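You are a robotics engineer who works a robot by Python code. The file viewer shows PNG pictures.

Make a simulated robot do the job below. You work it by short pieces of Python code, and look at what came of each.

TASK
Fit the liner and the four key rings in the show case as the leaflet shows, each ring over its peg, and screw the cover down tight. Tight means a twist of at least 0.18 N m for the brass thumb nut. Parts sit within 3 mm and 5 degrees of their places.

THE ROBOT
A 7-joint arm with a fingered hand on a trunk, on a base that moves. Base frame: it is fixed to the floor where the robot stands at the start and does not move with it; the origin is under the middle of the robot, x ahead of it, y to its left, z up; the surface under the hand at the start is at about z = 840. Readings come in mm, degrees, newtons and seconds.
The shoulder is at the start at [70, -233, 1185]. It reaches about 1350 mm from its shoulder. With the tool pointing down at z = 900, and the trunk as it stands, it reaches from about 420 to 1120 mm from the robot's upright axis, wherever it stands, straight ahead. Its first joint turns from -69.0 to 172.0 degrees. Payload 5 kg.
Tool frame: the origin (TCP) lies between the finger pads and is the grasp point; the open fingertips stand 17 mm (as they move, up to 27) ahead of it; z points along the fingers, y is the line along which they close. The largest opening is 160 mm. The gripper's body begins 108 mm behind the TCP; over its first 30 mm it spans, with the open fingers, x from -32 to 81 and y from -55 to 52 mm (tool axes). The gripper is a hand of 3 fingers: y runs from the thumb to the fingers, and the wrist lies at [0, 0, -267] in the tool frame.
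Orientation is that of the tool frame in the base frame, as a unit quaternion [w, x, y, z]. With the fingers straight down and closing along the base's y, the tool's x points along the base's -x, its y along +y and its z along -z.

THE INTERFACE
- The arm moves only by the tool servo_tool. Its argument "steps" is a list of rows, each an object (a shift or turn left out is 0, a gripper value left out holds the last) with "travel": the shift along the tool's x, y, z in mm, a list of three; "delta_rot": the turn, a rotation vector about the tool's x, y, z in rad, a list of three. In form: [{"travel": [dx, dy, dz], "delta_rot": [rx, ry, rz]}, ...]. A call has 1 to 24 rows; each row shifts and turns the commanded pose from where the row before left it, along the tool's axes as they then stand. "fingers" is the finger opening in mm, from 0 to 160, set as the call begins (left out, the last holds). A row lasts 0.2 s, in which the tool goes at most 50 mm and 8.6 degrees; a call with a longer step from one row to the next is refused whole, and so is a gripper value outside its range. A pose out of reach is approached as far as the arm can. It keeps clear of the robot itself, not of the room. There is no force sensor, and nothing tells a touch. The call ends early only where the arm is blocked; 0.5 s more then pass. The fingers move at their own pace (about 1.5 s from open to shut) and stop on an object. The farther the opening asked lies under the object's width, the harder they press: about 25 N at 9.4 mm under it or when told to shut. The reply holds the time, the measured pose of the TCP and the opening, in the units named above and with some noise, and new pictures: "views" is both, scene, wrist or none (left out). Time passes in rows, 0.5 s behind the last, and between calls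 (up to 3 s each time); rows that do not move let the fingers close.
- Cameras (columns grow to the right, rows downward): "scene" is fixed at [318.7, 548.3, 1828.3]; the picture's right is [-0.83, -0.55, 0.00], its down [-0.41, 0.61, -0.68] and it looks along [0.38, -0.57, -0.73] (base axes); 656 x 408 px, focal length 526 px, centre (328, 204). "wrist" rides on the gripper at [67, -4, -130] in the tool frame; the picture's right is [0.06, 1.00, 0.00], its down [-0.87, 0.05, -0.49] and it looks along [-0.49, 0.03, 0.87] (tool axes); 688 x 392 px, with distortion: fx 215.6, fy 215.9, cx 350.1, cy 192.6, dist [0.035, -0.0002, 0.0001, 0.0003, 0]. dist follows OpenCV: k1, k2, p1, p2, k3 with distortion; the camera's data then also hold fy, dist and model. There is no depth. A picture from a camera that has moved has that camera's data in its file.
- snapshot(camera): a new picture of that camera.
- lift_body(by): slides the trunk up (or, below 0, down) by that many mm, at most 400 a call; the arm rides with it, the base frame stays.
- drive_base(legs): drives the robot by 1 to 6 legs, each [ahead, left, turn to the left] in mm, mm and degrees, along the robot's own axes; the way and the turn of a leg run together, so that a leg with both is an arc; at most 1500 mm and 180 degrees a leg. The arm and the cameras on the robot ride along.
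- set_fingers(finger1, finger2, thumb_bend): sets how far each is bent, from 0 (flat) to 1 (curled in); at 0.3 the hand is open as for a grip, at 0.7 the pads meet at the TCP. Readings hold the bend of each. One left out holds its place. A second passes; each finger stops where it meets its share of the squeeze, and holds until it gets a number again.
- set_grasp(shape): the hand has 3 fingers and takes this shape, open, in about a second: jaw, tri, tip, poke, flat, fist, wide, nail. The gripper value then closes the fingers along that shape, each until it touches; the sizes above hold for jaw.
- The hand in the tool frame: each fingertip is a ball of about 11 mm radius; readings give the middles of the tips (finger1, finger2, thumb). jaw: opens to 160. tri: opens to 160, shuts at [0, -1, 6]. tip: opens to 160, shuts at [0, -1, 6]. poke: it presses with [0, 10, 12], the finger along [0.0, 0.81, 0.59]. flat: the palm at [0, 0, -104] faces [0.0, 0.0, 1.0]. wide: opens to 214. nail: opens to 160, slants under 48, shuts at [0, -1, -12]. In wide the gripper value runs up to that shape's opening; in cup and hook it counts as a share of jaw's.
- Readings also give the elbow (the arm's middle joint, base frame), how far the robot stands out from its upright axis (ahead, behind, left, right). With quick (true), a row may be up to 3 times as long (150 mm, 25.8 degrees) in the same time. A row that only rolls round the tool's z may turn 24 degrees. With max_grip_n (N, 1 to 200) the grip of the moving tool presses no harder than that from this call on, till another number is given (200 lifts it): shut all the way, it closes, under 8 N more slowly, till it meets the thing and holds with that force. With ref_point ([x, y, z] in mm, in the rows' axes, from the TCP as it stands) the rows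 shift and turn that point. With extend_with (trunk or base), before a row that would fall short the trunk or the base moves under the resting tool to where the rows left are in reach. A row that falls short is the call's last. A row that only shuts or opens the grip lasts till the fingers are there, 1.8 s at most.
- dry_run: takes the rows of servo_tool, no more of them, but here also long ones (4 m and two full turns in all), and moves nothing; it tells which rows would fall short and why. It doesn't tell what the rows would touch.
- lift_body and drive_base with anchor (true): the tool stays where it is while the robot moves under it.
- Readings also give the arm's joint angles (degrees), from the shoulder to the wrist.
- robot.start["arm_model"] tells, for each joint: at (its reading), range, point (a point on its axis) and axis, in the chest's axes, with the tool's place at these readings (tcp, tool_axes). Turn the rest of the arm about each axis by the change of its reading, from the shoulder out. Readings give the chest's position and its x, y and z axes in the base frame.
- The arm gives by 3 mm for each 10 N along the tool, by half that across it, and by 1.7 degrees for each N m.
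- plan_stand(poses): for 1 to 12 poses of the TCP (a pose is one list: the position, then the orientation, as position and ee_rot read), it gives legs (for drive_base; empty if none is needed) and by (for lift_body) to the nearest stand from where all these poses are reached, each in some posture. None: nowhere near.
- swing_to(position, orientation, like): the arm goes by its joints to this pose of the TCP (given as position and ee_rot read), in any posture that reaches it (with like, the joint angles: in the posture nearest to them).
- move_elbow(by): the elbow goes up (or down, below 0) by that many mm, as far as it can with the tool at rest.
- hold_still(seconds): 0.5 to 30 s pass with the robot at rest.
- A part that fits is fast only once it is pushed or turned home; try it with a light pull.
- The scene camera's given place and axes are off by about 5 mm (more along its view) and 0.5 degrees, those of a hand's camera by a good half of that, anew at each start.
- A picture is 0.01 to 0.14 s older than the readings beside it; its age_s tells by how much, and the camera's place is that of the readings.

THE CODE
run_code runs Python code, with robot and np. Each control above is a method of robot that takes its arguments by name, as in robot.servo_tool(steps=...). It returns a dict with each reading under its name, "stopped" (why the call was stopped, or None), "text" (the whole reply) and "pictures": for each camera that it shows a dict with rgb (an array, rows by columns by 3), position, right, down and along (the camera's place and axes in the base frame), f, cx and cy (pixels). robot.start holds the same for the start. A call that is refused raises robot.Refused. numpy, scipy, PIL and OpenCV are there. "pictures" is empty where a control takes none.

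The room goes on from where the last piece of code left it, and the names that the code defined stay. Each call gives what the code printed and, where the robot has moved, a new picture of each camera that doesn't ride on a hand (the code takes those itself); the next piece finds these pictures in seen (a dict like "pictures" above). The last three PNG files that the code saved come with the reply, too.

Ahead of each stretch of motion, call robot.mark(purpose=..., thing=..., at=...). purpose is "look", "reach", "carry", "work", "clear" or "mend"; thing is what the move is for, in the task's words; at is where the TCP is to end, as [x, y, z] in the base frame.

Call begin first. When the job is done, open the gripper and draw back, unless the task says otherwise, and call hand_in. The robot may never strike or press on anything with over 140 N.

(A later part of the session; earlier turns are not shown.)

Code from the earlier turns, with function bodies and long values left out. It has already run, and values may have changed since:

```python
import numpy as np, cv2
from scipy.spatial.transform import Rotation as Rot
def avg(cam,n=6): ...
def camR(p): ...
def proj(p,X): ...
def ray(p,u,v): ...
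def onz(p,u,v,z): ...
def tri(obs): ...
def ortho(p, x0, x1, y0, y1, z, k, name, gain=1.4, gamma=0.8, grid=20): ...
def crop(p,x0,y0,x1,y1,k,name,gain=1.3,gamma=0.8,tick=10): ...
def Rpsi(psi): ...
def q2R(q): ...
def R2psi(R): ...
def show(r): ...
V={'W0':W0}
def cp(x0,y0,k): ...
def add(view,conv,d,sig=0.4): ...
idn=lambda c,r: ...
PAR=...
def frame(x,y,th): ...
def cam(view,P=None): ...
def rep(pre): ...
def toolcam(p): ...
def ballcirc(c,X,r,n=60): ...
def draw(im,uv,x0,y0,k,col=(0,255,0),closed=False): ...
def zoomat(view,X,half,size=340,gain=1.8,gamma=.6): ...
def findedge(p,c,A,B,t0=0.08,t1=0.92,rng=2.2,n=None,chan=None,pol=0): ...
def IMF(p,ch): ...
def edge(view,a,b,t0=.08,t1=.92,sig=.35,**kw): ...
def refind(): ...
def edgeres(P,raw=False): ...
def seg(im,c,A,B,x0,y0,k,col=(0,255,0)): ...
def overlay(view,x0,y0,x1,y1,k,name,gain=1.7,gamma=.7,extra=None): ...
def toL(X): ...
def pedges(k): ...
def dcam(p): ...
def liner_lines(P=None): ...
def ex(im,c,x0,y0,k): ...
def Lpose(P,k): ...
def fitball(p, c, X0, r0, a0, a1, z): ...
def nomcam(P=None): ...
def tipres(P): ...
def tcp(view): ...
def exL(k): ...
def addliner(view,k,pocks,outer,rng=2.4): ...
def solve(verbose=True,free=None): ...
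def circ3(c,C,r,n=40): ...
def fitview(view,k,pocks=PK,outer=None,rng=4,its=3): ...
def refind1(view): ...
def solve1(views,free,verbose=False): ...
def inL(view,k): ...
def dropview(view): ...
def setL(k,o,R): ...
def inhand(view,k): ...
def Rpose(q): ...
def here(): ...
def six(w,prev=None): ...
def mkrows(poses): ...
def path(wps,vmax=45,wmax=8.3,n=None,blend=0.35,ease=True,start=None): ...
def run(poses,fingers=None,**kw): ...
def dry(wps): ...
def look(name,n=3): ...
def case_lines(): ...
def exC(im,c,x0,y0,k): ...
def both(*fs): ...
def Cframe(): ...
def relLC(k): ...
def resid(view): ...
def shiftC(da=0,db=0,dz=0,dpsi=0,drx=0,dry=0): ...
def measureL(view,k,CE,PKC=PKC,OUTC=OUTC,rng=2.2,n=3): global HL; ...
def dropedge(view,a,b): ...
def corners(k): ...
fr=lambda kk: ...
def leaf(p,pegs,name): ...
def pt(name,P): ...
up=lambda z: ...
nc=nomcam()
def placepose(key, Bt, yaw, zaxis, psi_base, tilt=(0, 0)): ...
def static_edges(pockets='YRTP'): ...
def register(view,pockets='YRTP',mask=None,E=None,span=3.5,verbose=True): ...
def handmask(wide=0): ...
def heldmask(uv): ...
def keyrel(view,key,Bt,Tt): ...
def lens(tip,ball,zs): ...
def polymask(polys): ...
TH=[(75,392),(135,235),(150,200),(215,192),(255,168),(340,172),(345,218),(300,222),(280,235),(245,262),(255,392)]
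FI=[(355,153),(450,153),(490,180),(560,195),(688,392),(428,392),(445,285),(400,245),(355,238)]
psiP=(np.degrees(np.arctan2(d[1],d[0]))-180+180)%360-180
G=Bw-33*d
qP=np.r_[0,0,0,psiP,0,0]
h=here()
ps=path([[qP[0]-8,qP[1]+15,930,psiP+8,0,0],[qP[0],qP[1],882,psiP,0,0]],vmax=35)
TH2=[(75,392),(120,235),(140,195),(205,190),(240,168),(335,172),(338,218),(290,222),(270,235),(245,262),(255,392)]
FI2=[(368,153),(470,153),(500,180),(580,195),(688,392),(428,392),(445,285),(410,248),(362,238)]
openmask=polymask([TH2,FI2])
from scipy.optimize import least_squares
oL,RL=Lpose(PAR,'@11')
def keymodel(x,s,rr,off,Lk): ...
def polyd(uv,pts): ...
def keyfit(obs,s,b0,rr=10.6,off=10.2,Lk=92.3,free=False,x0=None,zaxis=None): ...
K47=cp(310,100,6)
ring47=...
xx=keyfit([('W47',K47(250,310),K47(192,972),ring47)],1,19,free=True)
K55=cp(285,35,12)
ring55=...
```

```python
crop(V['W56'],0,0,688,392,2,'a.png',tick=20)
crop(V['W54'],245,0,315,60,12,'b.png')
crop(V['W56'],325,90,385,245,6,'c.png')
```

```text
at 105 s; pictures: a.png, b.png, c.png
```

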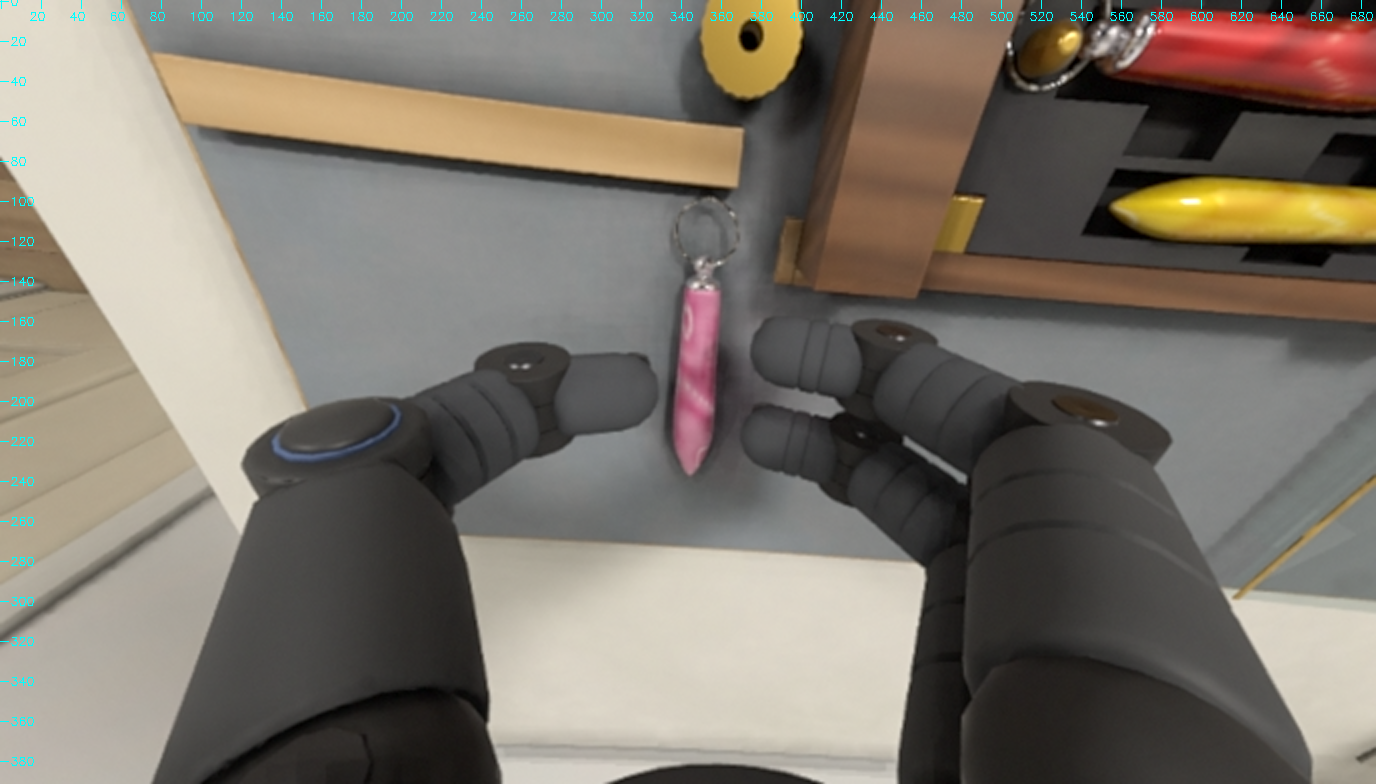

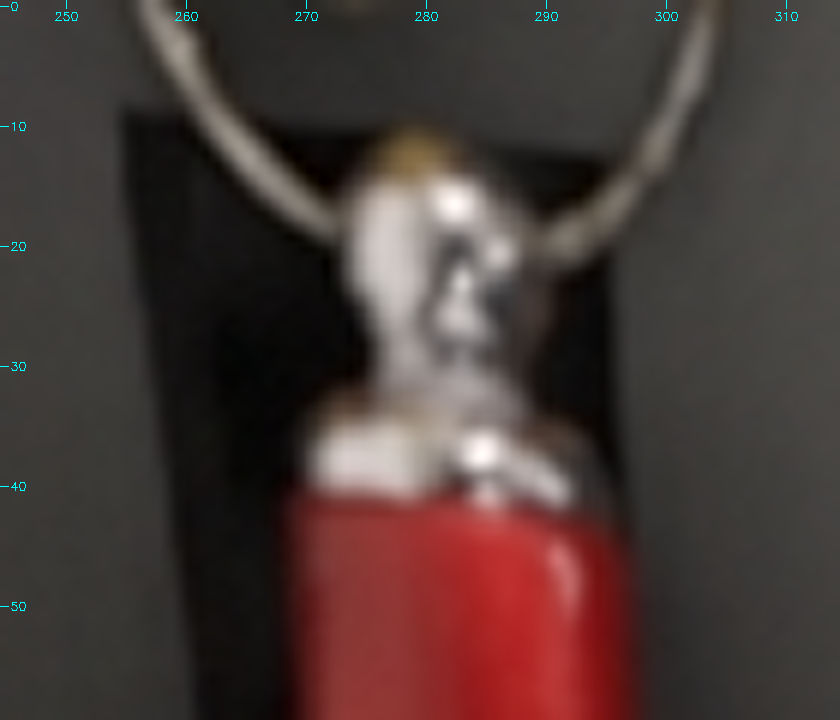

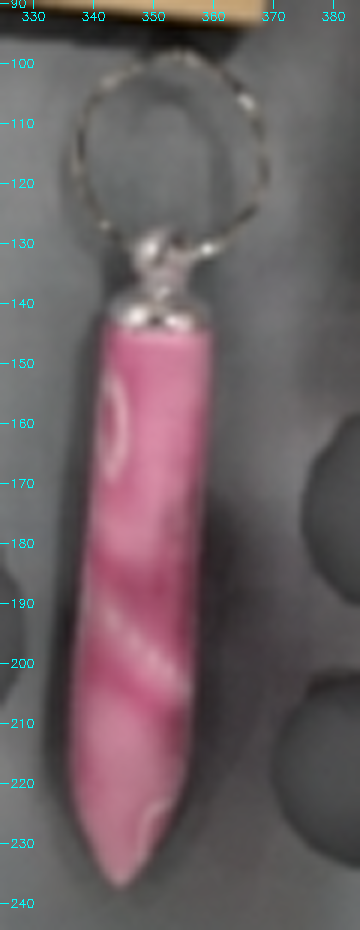

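```python
register('W56',pockets='Y',mask=openmask)
c56=cam('W56'); p_,R_=tcp('W56')
K=cp(325,90,6); ballP=K(160,248); tipP=K(120,886)
for z in (857,858,859,860):
    Bw=onz(c56,*ballP,z); Tw=onz(c56,*tipP,z); d=Bw-Tw; print(z,Bw,Tw,np.linalg.norm(d),np.degrees(np.arctan2(d[1],d[0]))-180)
ringP=[K(*p_) for p_ in [(180,55),(110,82),(80,130),(80,190),(103,227),(208,248),(250,218),(266,170),(248,103)]]
PP=np.array([onz(c56,*q_,858) for q_ in ringP]); 
def cfit(P):
    A_=np.c_[2*P[:,:2],np.ones(len(P))]; s_=np.linalg.lstsq(A_,(P[:,:2]**2).sum(1),rcond=None)[0]; return s_[:2],np.sqrt(s_[2]+s_[0]**2+s_[1]**2)
print(cfit(PP))
```

```text
W56 coarse [ 0.5  2.  -1. ] edges 11 rms 0.12 tcp [ 696.69 -448.9   884.47] off [-2.55  2.15  2.47] psi -8.30
857 [ 667.25 -446.43  857.  ] [ 762.1  -460.12  857.  ] 95.83258236986032 -8.210655988577571
858 [ 667.01 -446.42  858.  ] [ 761.24 -460.02  858.  ] 95.20278836015329 -8.210655988577571
859 [ 666.77 -446.41  859.  ] [ 760.38 -459.91  859.  ] 94.57299435044627 -8.210655988577571
860 [ 666.54 -446.4   860.  ] [ 759.52 -459.81  860.  ] 93.94320034073924 -8.210655988577571
(array([ 657.67, -444.42]), np.float64(10.598031932944025))
at 105 s; pictures: none, as the robot has not moved
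```

```python
Bw=onz(c56,*ballP,858); Tw=onz(c56,*tipP,860.2); d=(Tw-Bw)/np.linalg.norm(Tw-Bw); G=Bw+32*d
tgt=G-R_@[0,-1.0,0]; tgt[2]=852.6; dl=tgt-p_; print(tgt,dl)
h=here(); q=h+np.r_[dl,0,0,0]
r=run(path([h+np.r_[dl[:2],-14,0,0,0],q],vmax=10,n=4))
look('W57'); crop(V['W57'],270,90,470,280,5,'a.png'); print(tcp('W57')[0])
register('W57',pockets='Y',mask=openmask)
```

```text
[ 698.82 -450.02  852.6 ] [  2.12  -1.11 -31.87]
t 106.0 pos [699.0, -449.5, 854.5] psi -8.26 tilt [-0.33  0.14] cmd [ 701.36 -452.16  850.13] -8.29 w 25.1 stop None
   tips [[15.3, 23.4, -11.1], [-15.4, 24.0, -10.1], [1.2, -24.8, -13.2]] q [121.8, 57.0, -130.5, 108.8, -72.5, 11.6, 55.8]
[ 699.26 -451.72  854.6 ]
W57 coarse [ 1.   1.5 -1. ] edges 6 rms 0.10 tcp [ 700.17 -450.41  854.  ] off [-1.19  1.76  3.87] psi -8.17
at 106 s; pictures: scene, a.png
```

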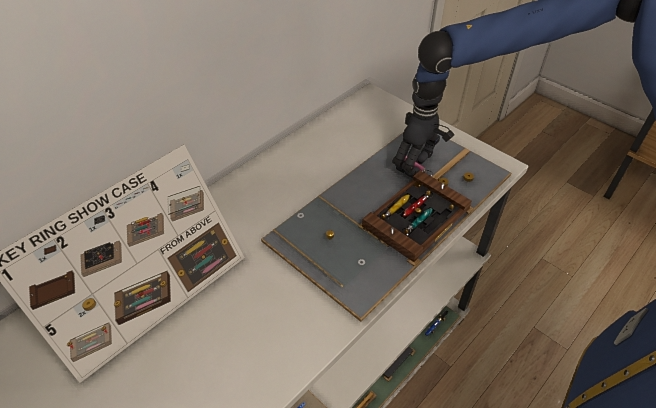

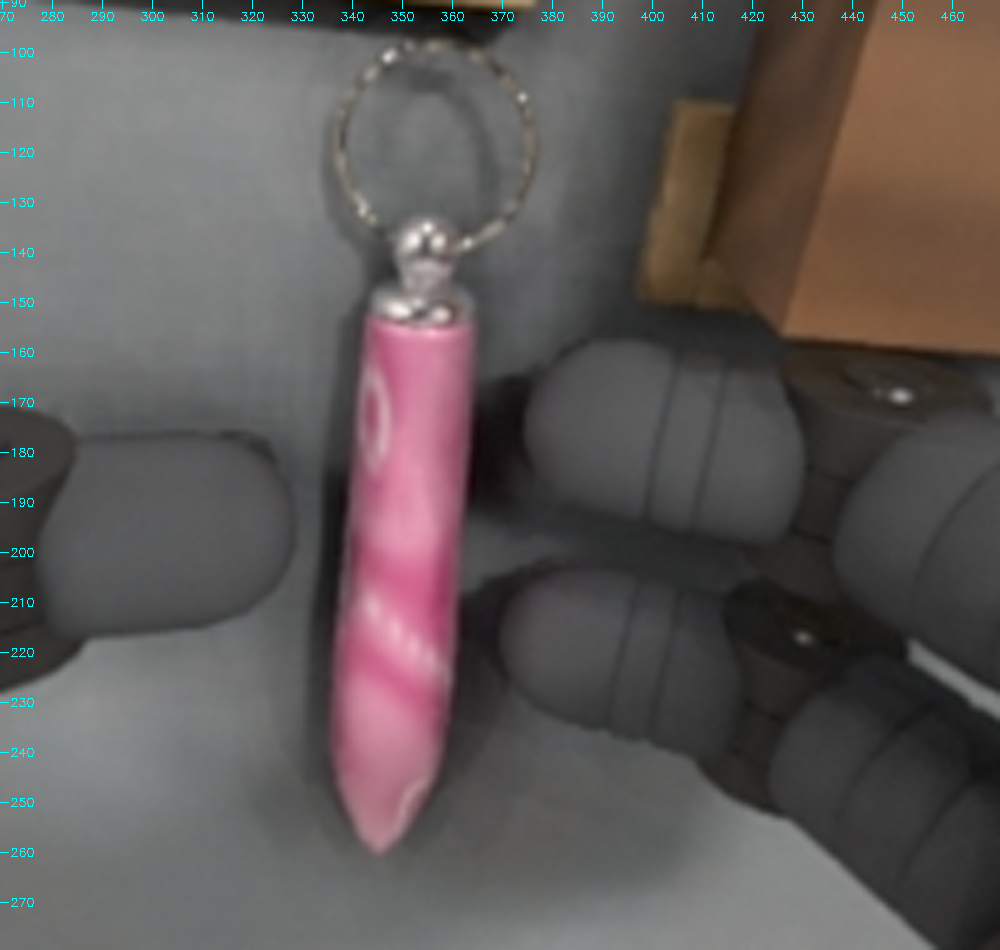

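```python
lens((345.3,260.0),(354.6,138.3),[-8,-7,-6,-5,-4])
K=cp(270,90,5); ring=[K(*p_) for p_ in [(388,56),(350,100),(340,150),(362,210),(468,244),(505,222),(535,150),(523,97),(490,60),(440,43)]]
for z in (-7,-6,-5,-4,-3): print(z,cfit(np.array([onz(nc,*q_,z) for q_ in ring])))
```

```text
-8 [-57.9   -0.78  -8.  ] [34.08 -0.49 -8.  ] 91.98 yaw 0.18
-7 [-58.97  -0.74  -7.  ] [33.8  -0.45 -7.  ] 92.77 yaw 0.18
-6 [-60.03  -0.7   -6.  ] [33.53 -0.41 -6.  ] 93.56 yaw 0.18
-5 [-61.1   -0.67  -5.  ] [33.25 -0.37 -5.  ] 94.35 yaw 0.18
-4 [-62.16  -0.63  -4.  ] [32.98 -0.33 -4.  ] 95.14 yaw 0.18
-7 (array([43.57,  0.09]), np.float64(10.257420953769792))
-6 (array([43.38,  0.13]), np.float64(10.344834770852051))
-5 (array([43.19,  0.17]), np.float64(10.43224858793437))
-4 (array([43.  ,  0.22]), np.float64(10.519662405016758))
-3 (array([42.81,  0.26]), np.float64(10.607076222098907))
at 106 s; pictures: none, as the robot has not moved
```

```python
r=run([up(-1.6)])
r=run([here()],fingers=0,max_grip_n=5)
look('W58'); crop(V['W58'],300,90,420,280,5,'a.png')
```

```text
t 106.7 pos [700.0, -450.6, 853.8] psi -8.26 tilt [-0.33  0.14] cmd [ 701.36 -452.16  848.53] -8.29 w 25.1 stop None
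   tips [[15.3, 23.4, -11.1], [-15.4, 24.0, -10.1], [1.2, -24.8, -13.2]] q [121.7, 57.1, -130.5, 108.7, -72.4, 11.5, 55.7]
t 107.9 pos [700.4, -450.6, 853.6] psi -8.26 tilt [-0.33  0.14] cmd [ 701.36 -452.16  848.53] -8.29 w 8.7 stop None
   tips [[14.9, 12.9, -12.2], [-14.5, 14.3, -12.2], [-0.6, -18.3, -13.3]] q [121.6, 57.0, -130.5, 108.7, -72.4, 11.5, 55.7]
at 108 s; pictures: scene, a.png
```

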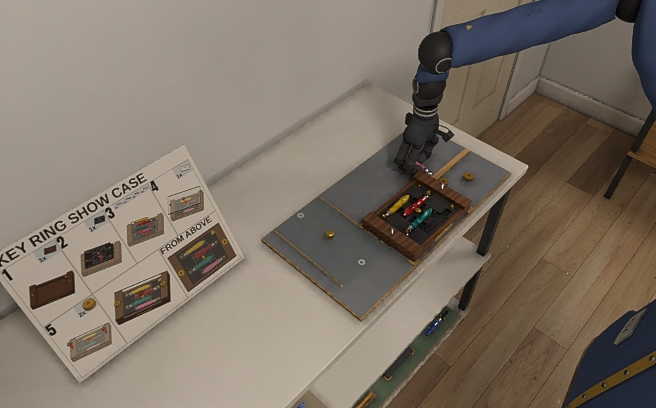

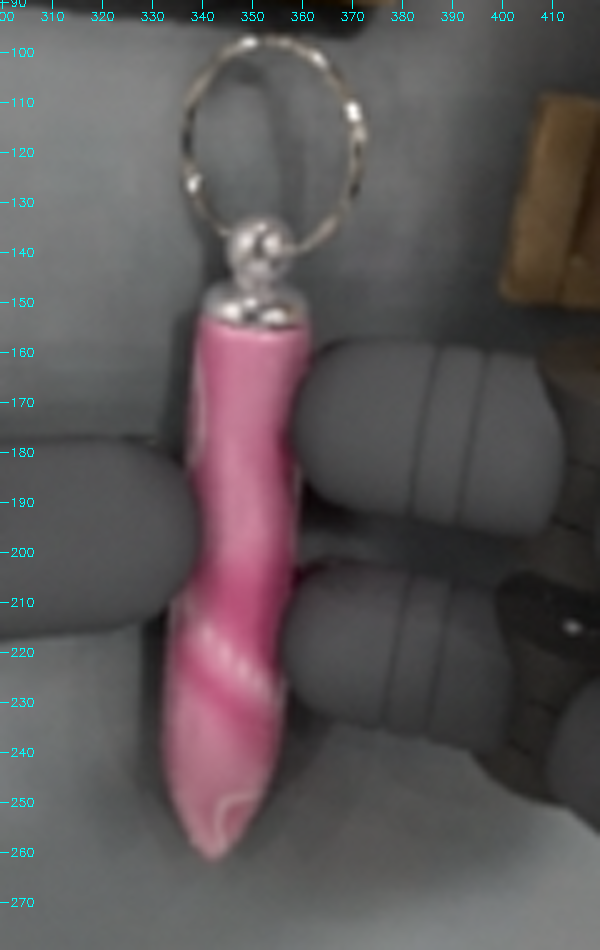

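```python
crop(V['W58'],325,90,385,160,12,'a.png'); crop(V['W57'],325,90,385,160,12,'b.png')
```

```text
at 108 s; pictures: a.png, b.png
```

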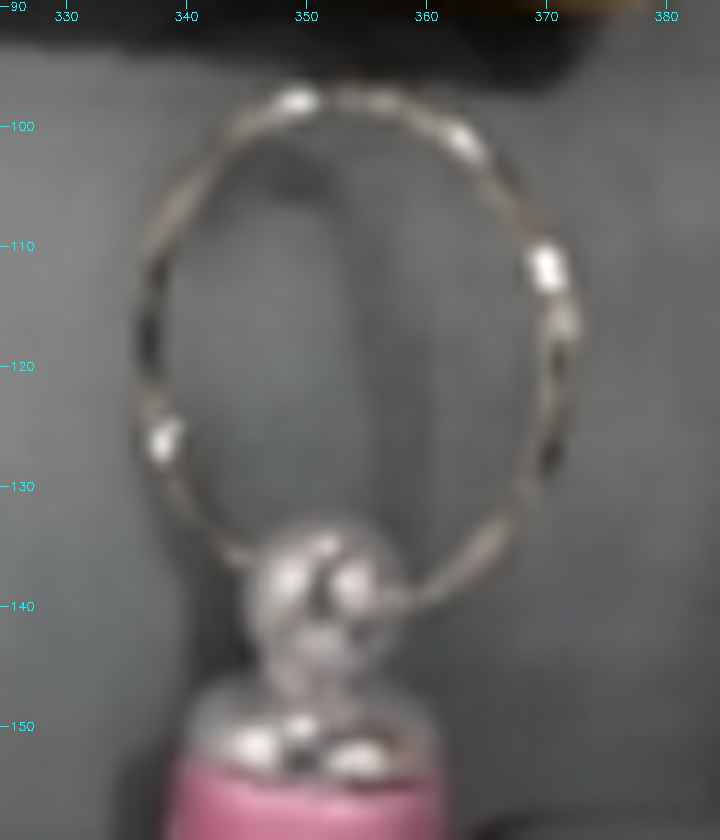

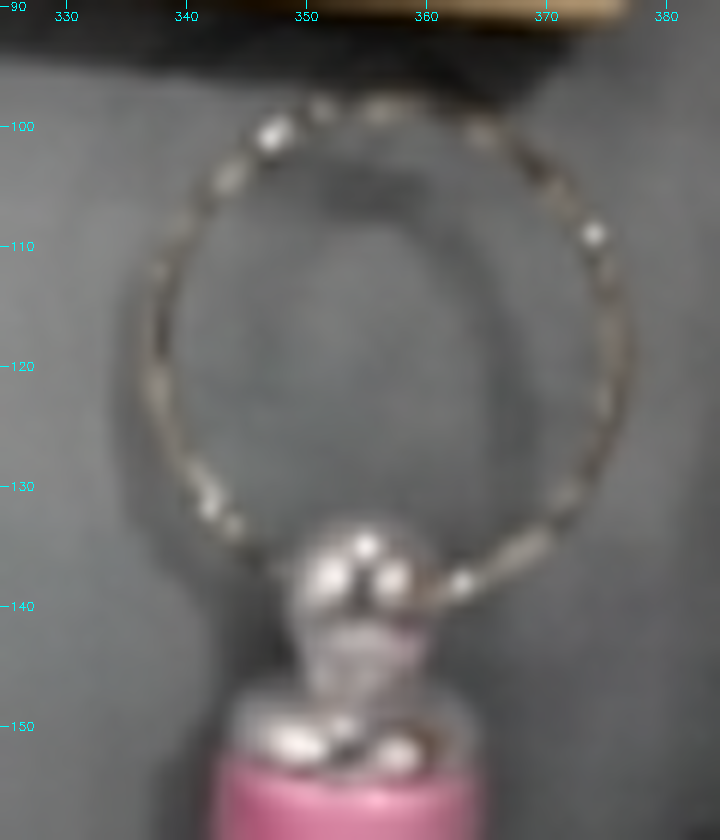

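```python
robot.mark(purpose='mend',thing='pink key ring',at=[float(v) for v in here()[:3]])
r=run([here()],fingers=22)
h=here(); yv=Rpose(h)[:,1]
r=run([h+np.r_[yv*2.7+[0,0,0.8],0,0,0]])
look('W59'); crop(V['W59'],300,90,420,280,5,'a.png'); crop(V['W59'],320,90,380,160,12,'b.png')
```

```text
t 109.1 pos [700.4, -450.4, 853.8] psi -8.26 tilt [-0.33  0.14] cmd [ 701.36 -452.16  848.53] -8.29 w 20.8 stop None
   tips [[15.4, 21.6, -12.2], [-15.5, 20.8, -12.6], [-0.1, -22.8, -12.9]] q [121.6, 57.0, -130.5, 108.7, -72.4, 11.5, 55.7]
t 109.6 pos [701.0, -447.2, 853.5] psi -8.26 tilt [-0.23  0.02] cmd [ 701.75 -449.49  849.33] -8.29 w 20.8 stop None
   tips [[15.4, 21.6, -12.2], [-15.5, 20.8, -12.6], [-0.1, -22.8, -12.9]] q [121.5, 56.8, -130.3, 108.8, -72.4, 11.5, 56.1]
at 110 s; pictures: scene, a.png, b.png
```

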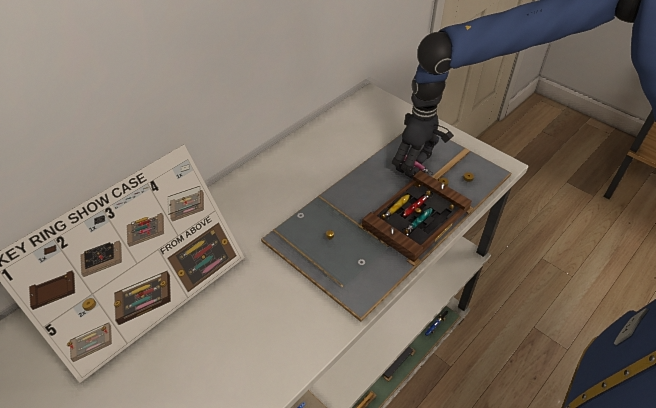

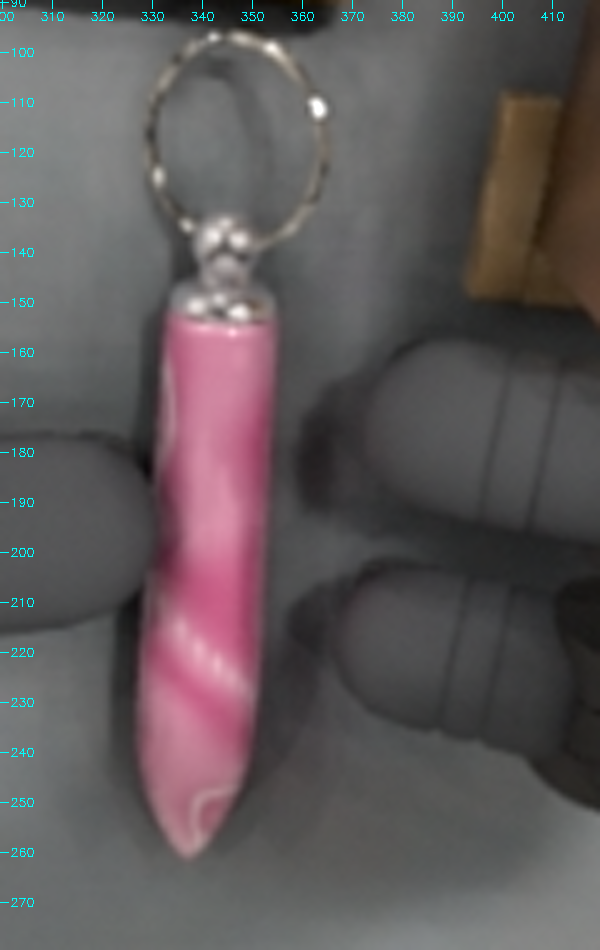

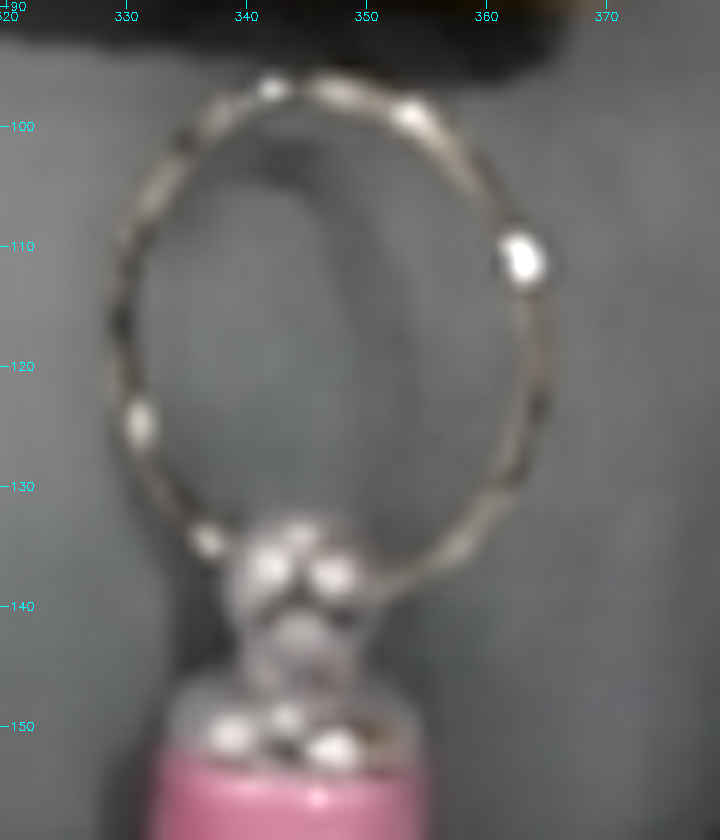

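```python
h=here(); r=run([h+np.r_[-yv*1.2,0,0,0]])
look('W60'); crop(V['W60'],320,90,380,160,12,'b.png')
```

```text
t 110.1 pos [701.8, -448.8, 852.2] psi -8.26 tilt [-0.33  0.14] cmd [ 701.58 -450.68  849.33] -8.29 w 20.8 stop None
   tips [[15.4, 21.6, -12.2], [-15.5, 20.8, -12.6], [-0.1, -22.8, -12.9]] q [121.5, 56.9, -130.3, 108.7, -72.4, 11.5, 55.9]
at 110 s; pictures: scene, b.png
```

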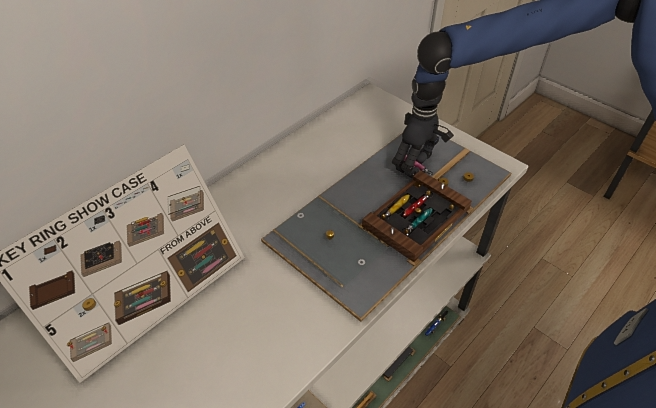

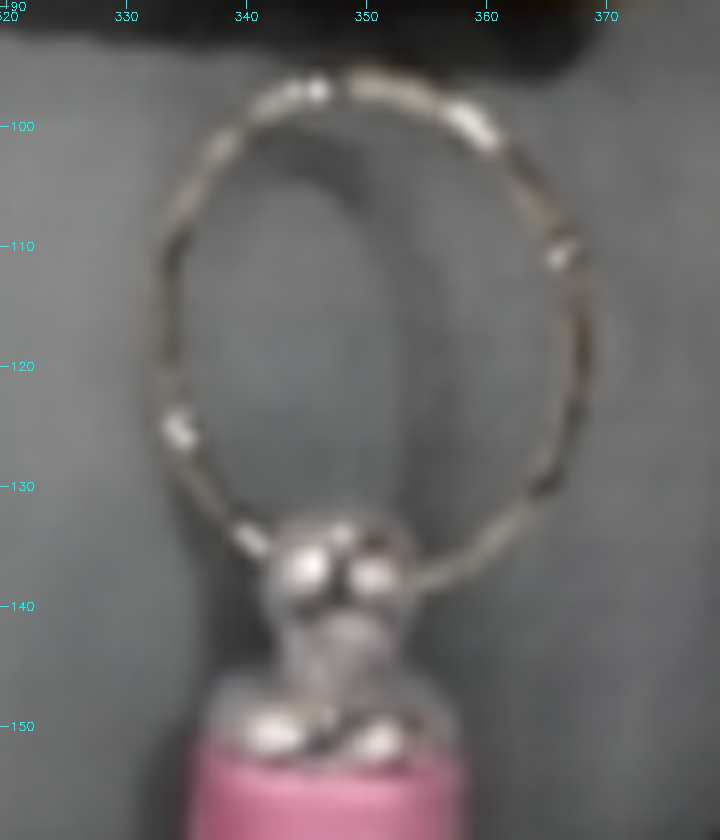

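```python
r=run([here()],fingers=0,max_grip_n=5)
look('W61'); crop(V['W61'],300,90,420,280,5,'a.png'); crop(V['W61'],320,90,380,160,12,'b.png')
```

```text
t 111.2 pos [701.8, -448.7, 852.2] psi -8.26 tilt [-0.33  0.14] cmd [ 701.58 -450.68  849.33] -8.29 w 9.2 stop None
   tips [[15.4, 14.5, -12.2], [-15.6, 14.9, -11.3], [-0.3, -18.1, -14.1]] q [121.5, 56.9, -130.3, 108.7, -72.4, 11.5, 55.9]
at 111 s; pictures: scene, a.png, b.png
```

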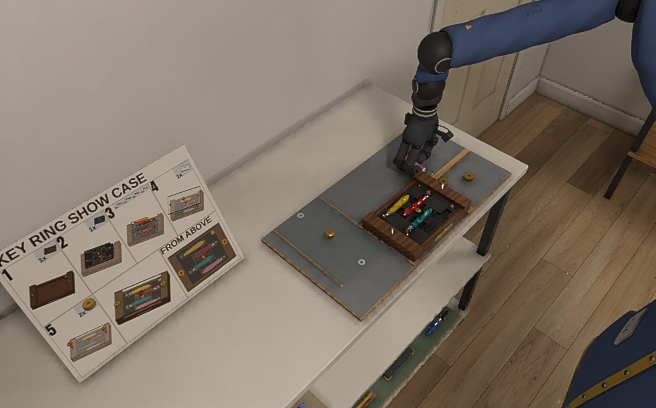

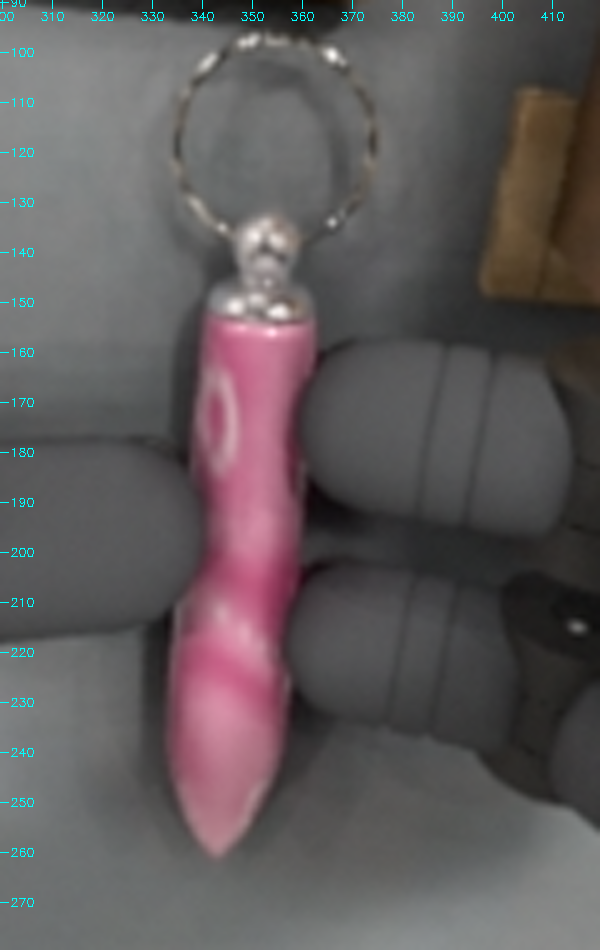

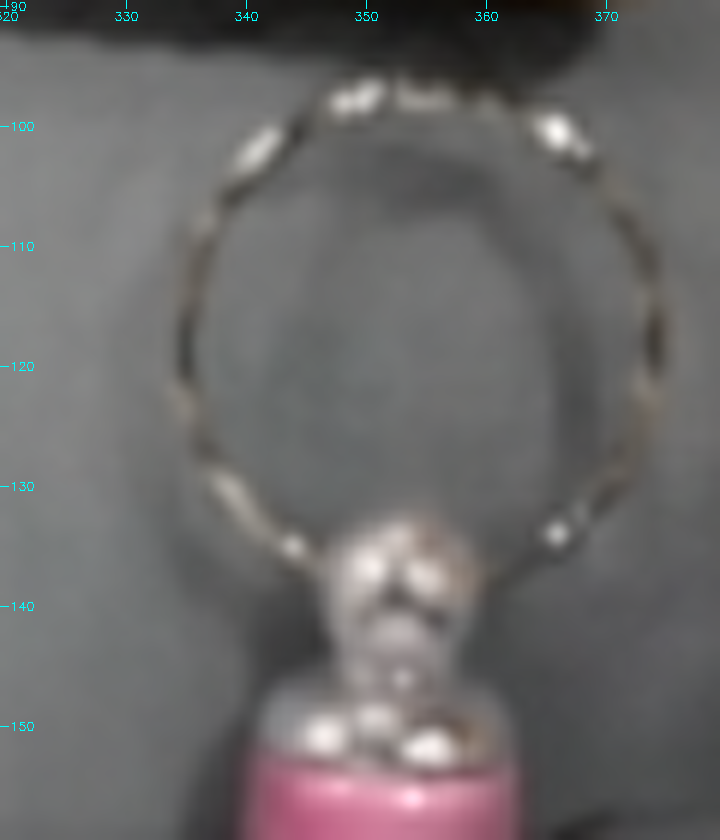

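```python
robot.mark(purpose='carry',thing='pink key ring',at=[557.0,-303.0,873.0])
r=run([up(8),up(16),up(26),up(40)])
look('W62'); crop(V['W62'],300,90,420,280,5,'a.png'); crop(V['W62'],320,90,380,160,12,'b.png')
```

```text
t 112.5 pos [700.8, -448.1, 892.1] psi -8.26 tilt [-0.22  0.13] cmd [ 701.58 -450.68  889.33] -8.29 w 7.2 stop None
   tips [[14.6, 12.8, -12.5], [-15.2, 13.2, -12.1], [-0.1, -15.1, -12.6]] q [124.3, 56.9, -129.4, 108.9, -75.1, 13.8, 55.7]
at 113 s; pictures: scene, a.png, b.png
```

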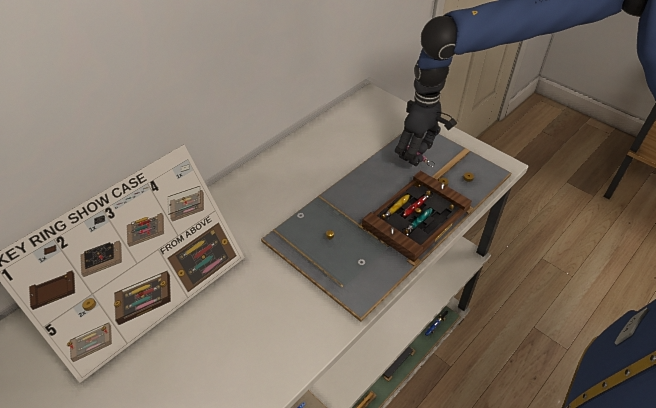

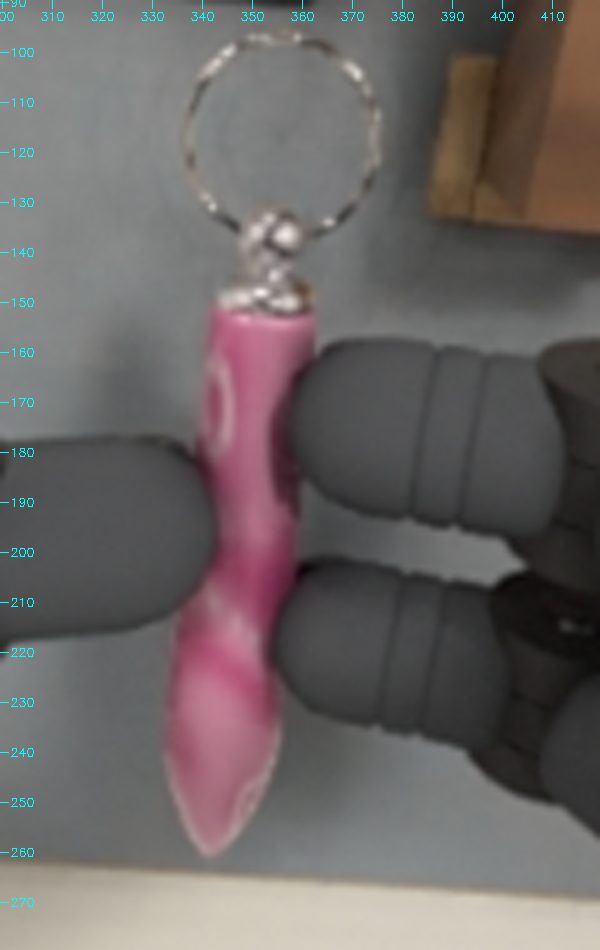

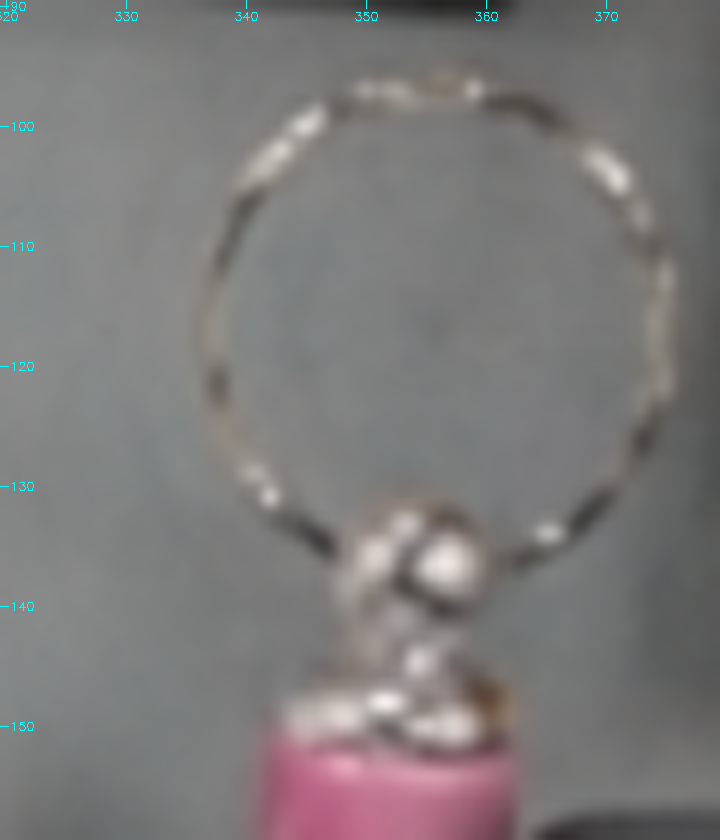

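```python
BtP=onz(nc,353.8,136.6,-2.3); TtP=onz(nc,341.3,260.7,-6.3)
yaw=np.degrees(np.arctan2(*(BtP-TtP)[1::-1])); print(BtP,TtP,np.linalg.norm(BtP-TtP),yaw)
q=placepose('P',BtP,yaw,876.5,90,tilt=(4,0)); print(q); qPp=q.copy()
h=here()
wps=[[h[0]-8,h[1]+8,928,h[3]+8,0,0],[q[0]+15,q[1]-15,932,q[3]-8,4,0],[q[0],q[1],912,q[3],4,0],[q[0],q[1],885,q[3],4,0]]
rr_=dry(wps); ps=path(wps,vmax=25); print(len(ps))
if 'every row' in rr_['text']:
    robot.mark(purpose='carry',thing='pink key ring',at=[float(v) for v in q[:3]])
    r=run(ps)
    look('W63')
    KEYP=[(332,92),(380,92),(378,160),(360,268),(326,268)]
    nailmaskP=polymask([TH,FI,KEYP])
    register('W63',pockets='',mask=nailmaskP); keyrel('W63','P',BtP,TtP)
    overlay('W63',120,10,470,330,3,'a.png',extra=both(exL('@11'),exC))
    crop(V['W63'],310,85,400,275,5,'b.png')
```

```text
[33.45 -0.79 -2.3 ] [-60.64  -3.72  -6.3 ] 94.21390152062207 1.7853268212607014
[ 557.64 -301.6   874.15   81.85    4.      0.  ]
every row is in reach
14
t 115.9 pos [555.8, -298.5, 890.0] psi 81.56 tilt [ 4.01 -0.62] cmd [ 557.64 -301.6   885.  ] 81.85 w 7.1 stop None
   tips [[14.6, 12.8, -12.5], [-15.2, 13.2, -12.1], [-0.1, -15.1, -12.6]] q [127.9, 52.7, -128.4, 136.2, -69.6, 6.2, -3.8]
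W63 coarse [-1.  -0.5  0. ] edges 14 rms 0.14 tcp [ 556.78 -299.15  888.84] off [-0.85  2.45  3.84] psi 81.68
ball [ 54.77 -52.42  19.1 ] tip [-39.35 -52.34  23.35] yaw -0.05 -> da 2.23 db 1.29 tcp above liner 16.70
at 116 s; pictures: scene, a.png, b.png
```

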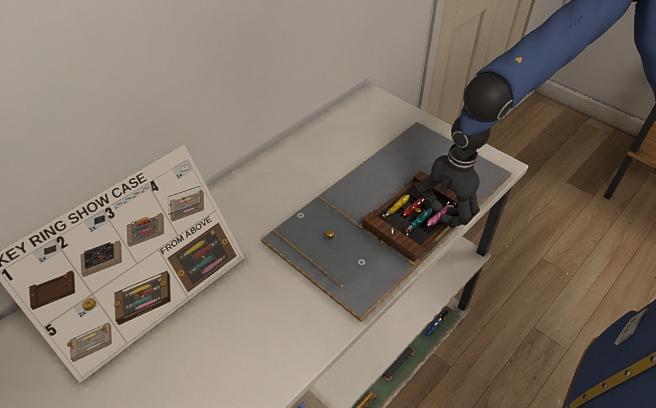

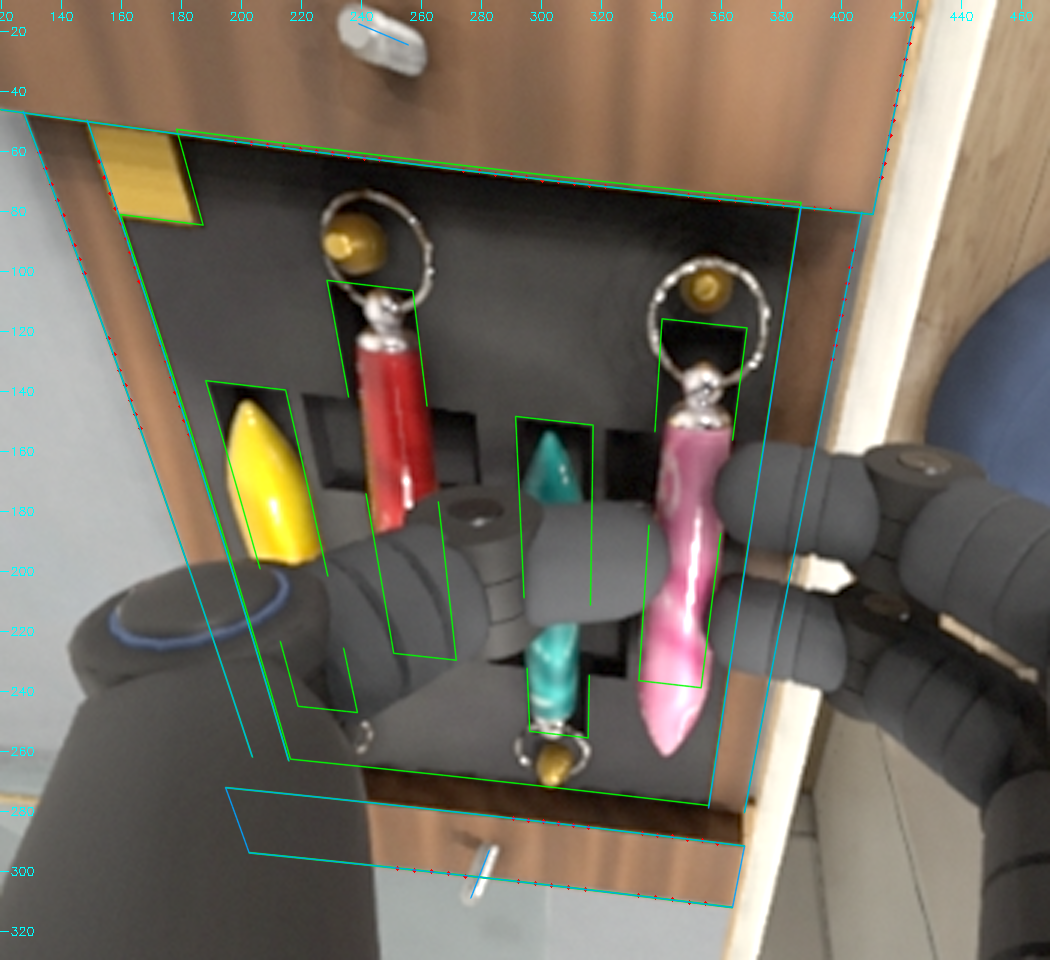

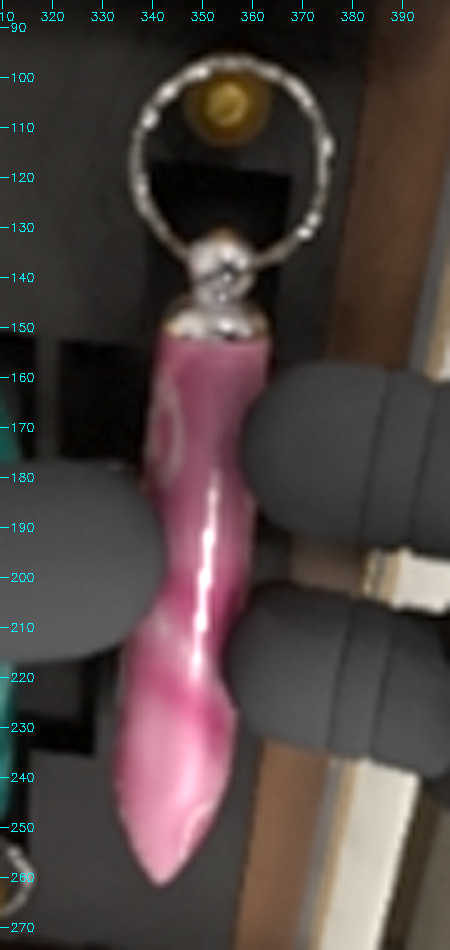

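```python
BtP=onz(nc,353.6,136.7,-2.3); TtP=onz(nc,341.5,261.2,-7.0)
da,db,dp=keyrel('W63','P',BtP,TtP)
q1=shiftC(da+.4,db,-4,dp); q=shiftC(da+.4,db,-12,dp)
r=run(path([q1,q],vmax=6,n=3))
look('W64')
register('W64',pockets='',mask=nailmaskP); keyrel('W64','P',BtP,TtP)
overlay('W64',120,10,470,330,3,'a.png',extra=both(exL('@11'),exC))
crop(V['W64'],310,85,400,275,5,'b.png'); crop(V['W64'],205,65,275,135,12,'c.png')
```

```text
ball [ 54.71 -52.32  19.1 ] tip [-39.11 -52.55  24.04] yaw 0.14 -> da 2.29 db 1.30 tcp above liner 16.70
t 117.1 pos [558.1, -301.7, 875.2] psi 81.64 tilt [ 3.78 -0.52] cmd [ 558.45 -304.48  873.  ] 81.71 w 7.1 stop None
   tips [[14.6, 12.8, -12.5], [-15.2, 13.2, -12.1], [-0.1, -15.1, -12.6]] q [126.6, 53.1, -128.9, 135.9, -69.2, 4.7, -4.5]
W64 coarse [0. 1. 0.] edges 14 rms 0.13 tcp [ 558.06 -303.12  875.64] off [-0.39  1.36  2.64] psi 81.59
ball [ 58.37 -50.46   5.88] tip [-35.44 -50.55  10.85] yaw 0.05 -> da -1.37 db -0.61 tcp above liner 3.50
at 117 s; pictures: scene, a.png, b.png, c.png
```

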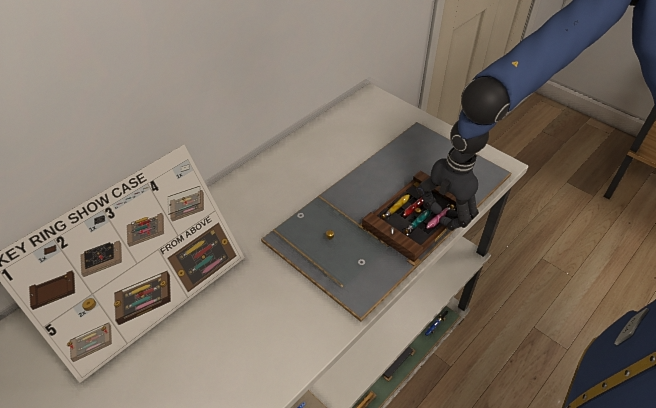

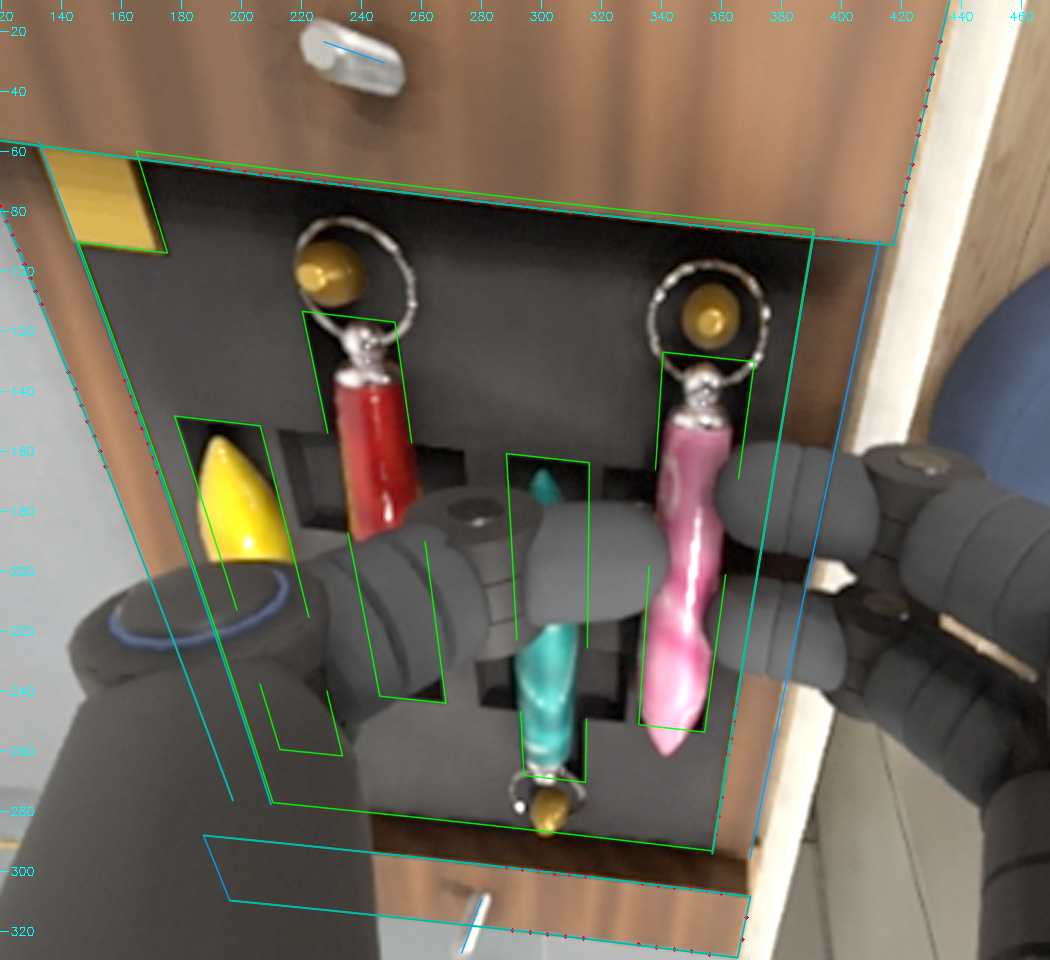

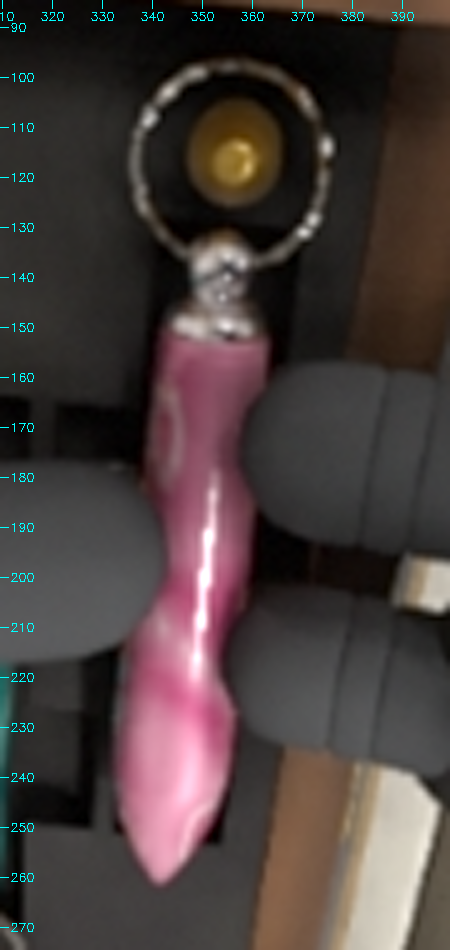

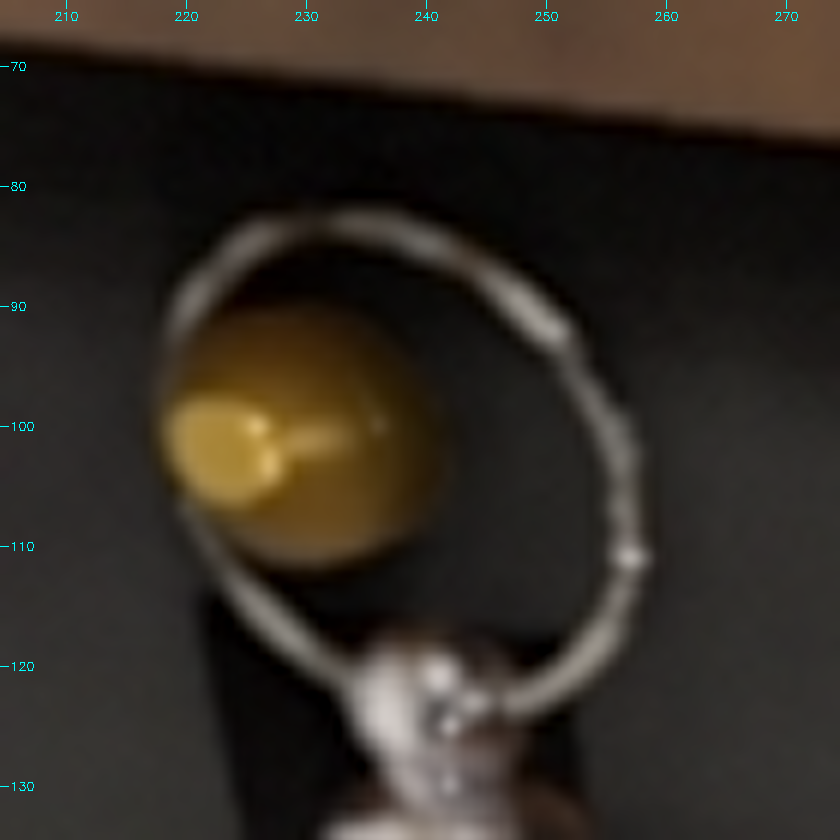

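```python
K64=cp(205,65,12)
ring64=[K64(*p_) for p_ in [(188,305),(215,270),(255,238),(340,222),(425,245),(500,290),(555,332),(595,400),(622,460),(628,557),(605,635),(560,680),(520,700),(310,660),(255,610),(205,545)]]
keyfit([('W55',K55(322,548),cp(260,100,7)(497,615),ring55),('W64',K64(435,705),None,ring64)],1,19,rr=xx[6],off=xx[7],Lk=xx[8],x0=[57,17,1,0,0,0])
r=run([shiftC(-0.9,-0.6,-1.5)])
look('W65'); register('W65',pockets='',mask=nailmaskP); keyrel('W65','P',BtP,TtP)
crop(V['W65'],310,85,400,275,5,'b.png')
```

```text
a,b,z,yaw,pitch,roll [57.26 15.91  1.36 -1.26  2.21  0.33] sd [0.06 0.11 0.24 0.22 0.41 0.96] rms 0.39
t 117.6 pos [555.9, -300.7, 875.7] psi 81.64 tilt [ 3.78 -0.52] cmd [ 558.01 -303.49  871.5 ] 81.71 w 7.1 stop None
   tips [[14.6, 12.8, -12.5], [-15.2, 13.2, -12.1], [-0.1, -15.1, -12.6]] q [126.4, 52.9, -128.8, 136.0, -69.1, 4.5, -4.2]
W65 coarse [ 2.   0.5 -1. ] edges 15 rms 0.43 tcp [ 558.24 -301.72  873.74] off [0.22 1.77 2.24] psi 81.81
ball [ 56.96 -50.38   3.86] tip [-36.83 -50.85   9.15] yaw 0.28 -> da 0.04 db -0.55 tcp above liner 1.59
at 118 s; pictures: scene, b.png
```

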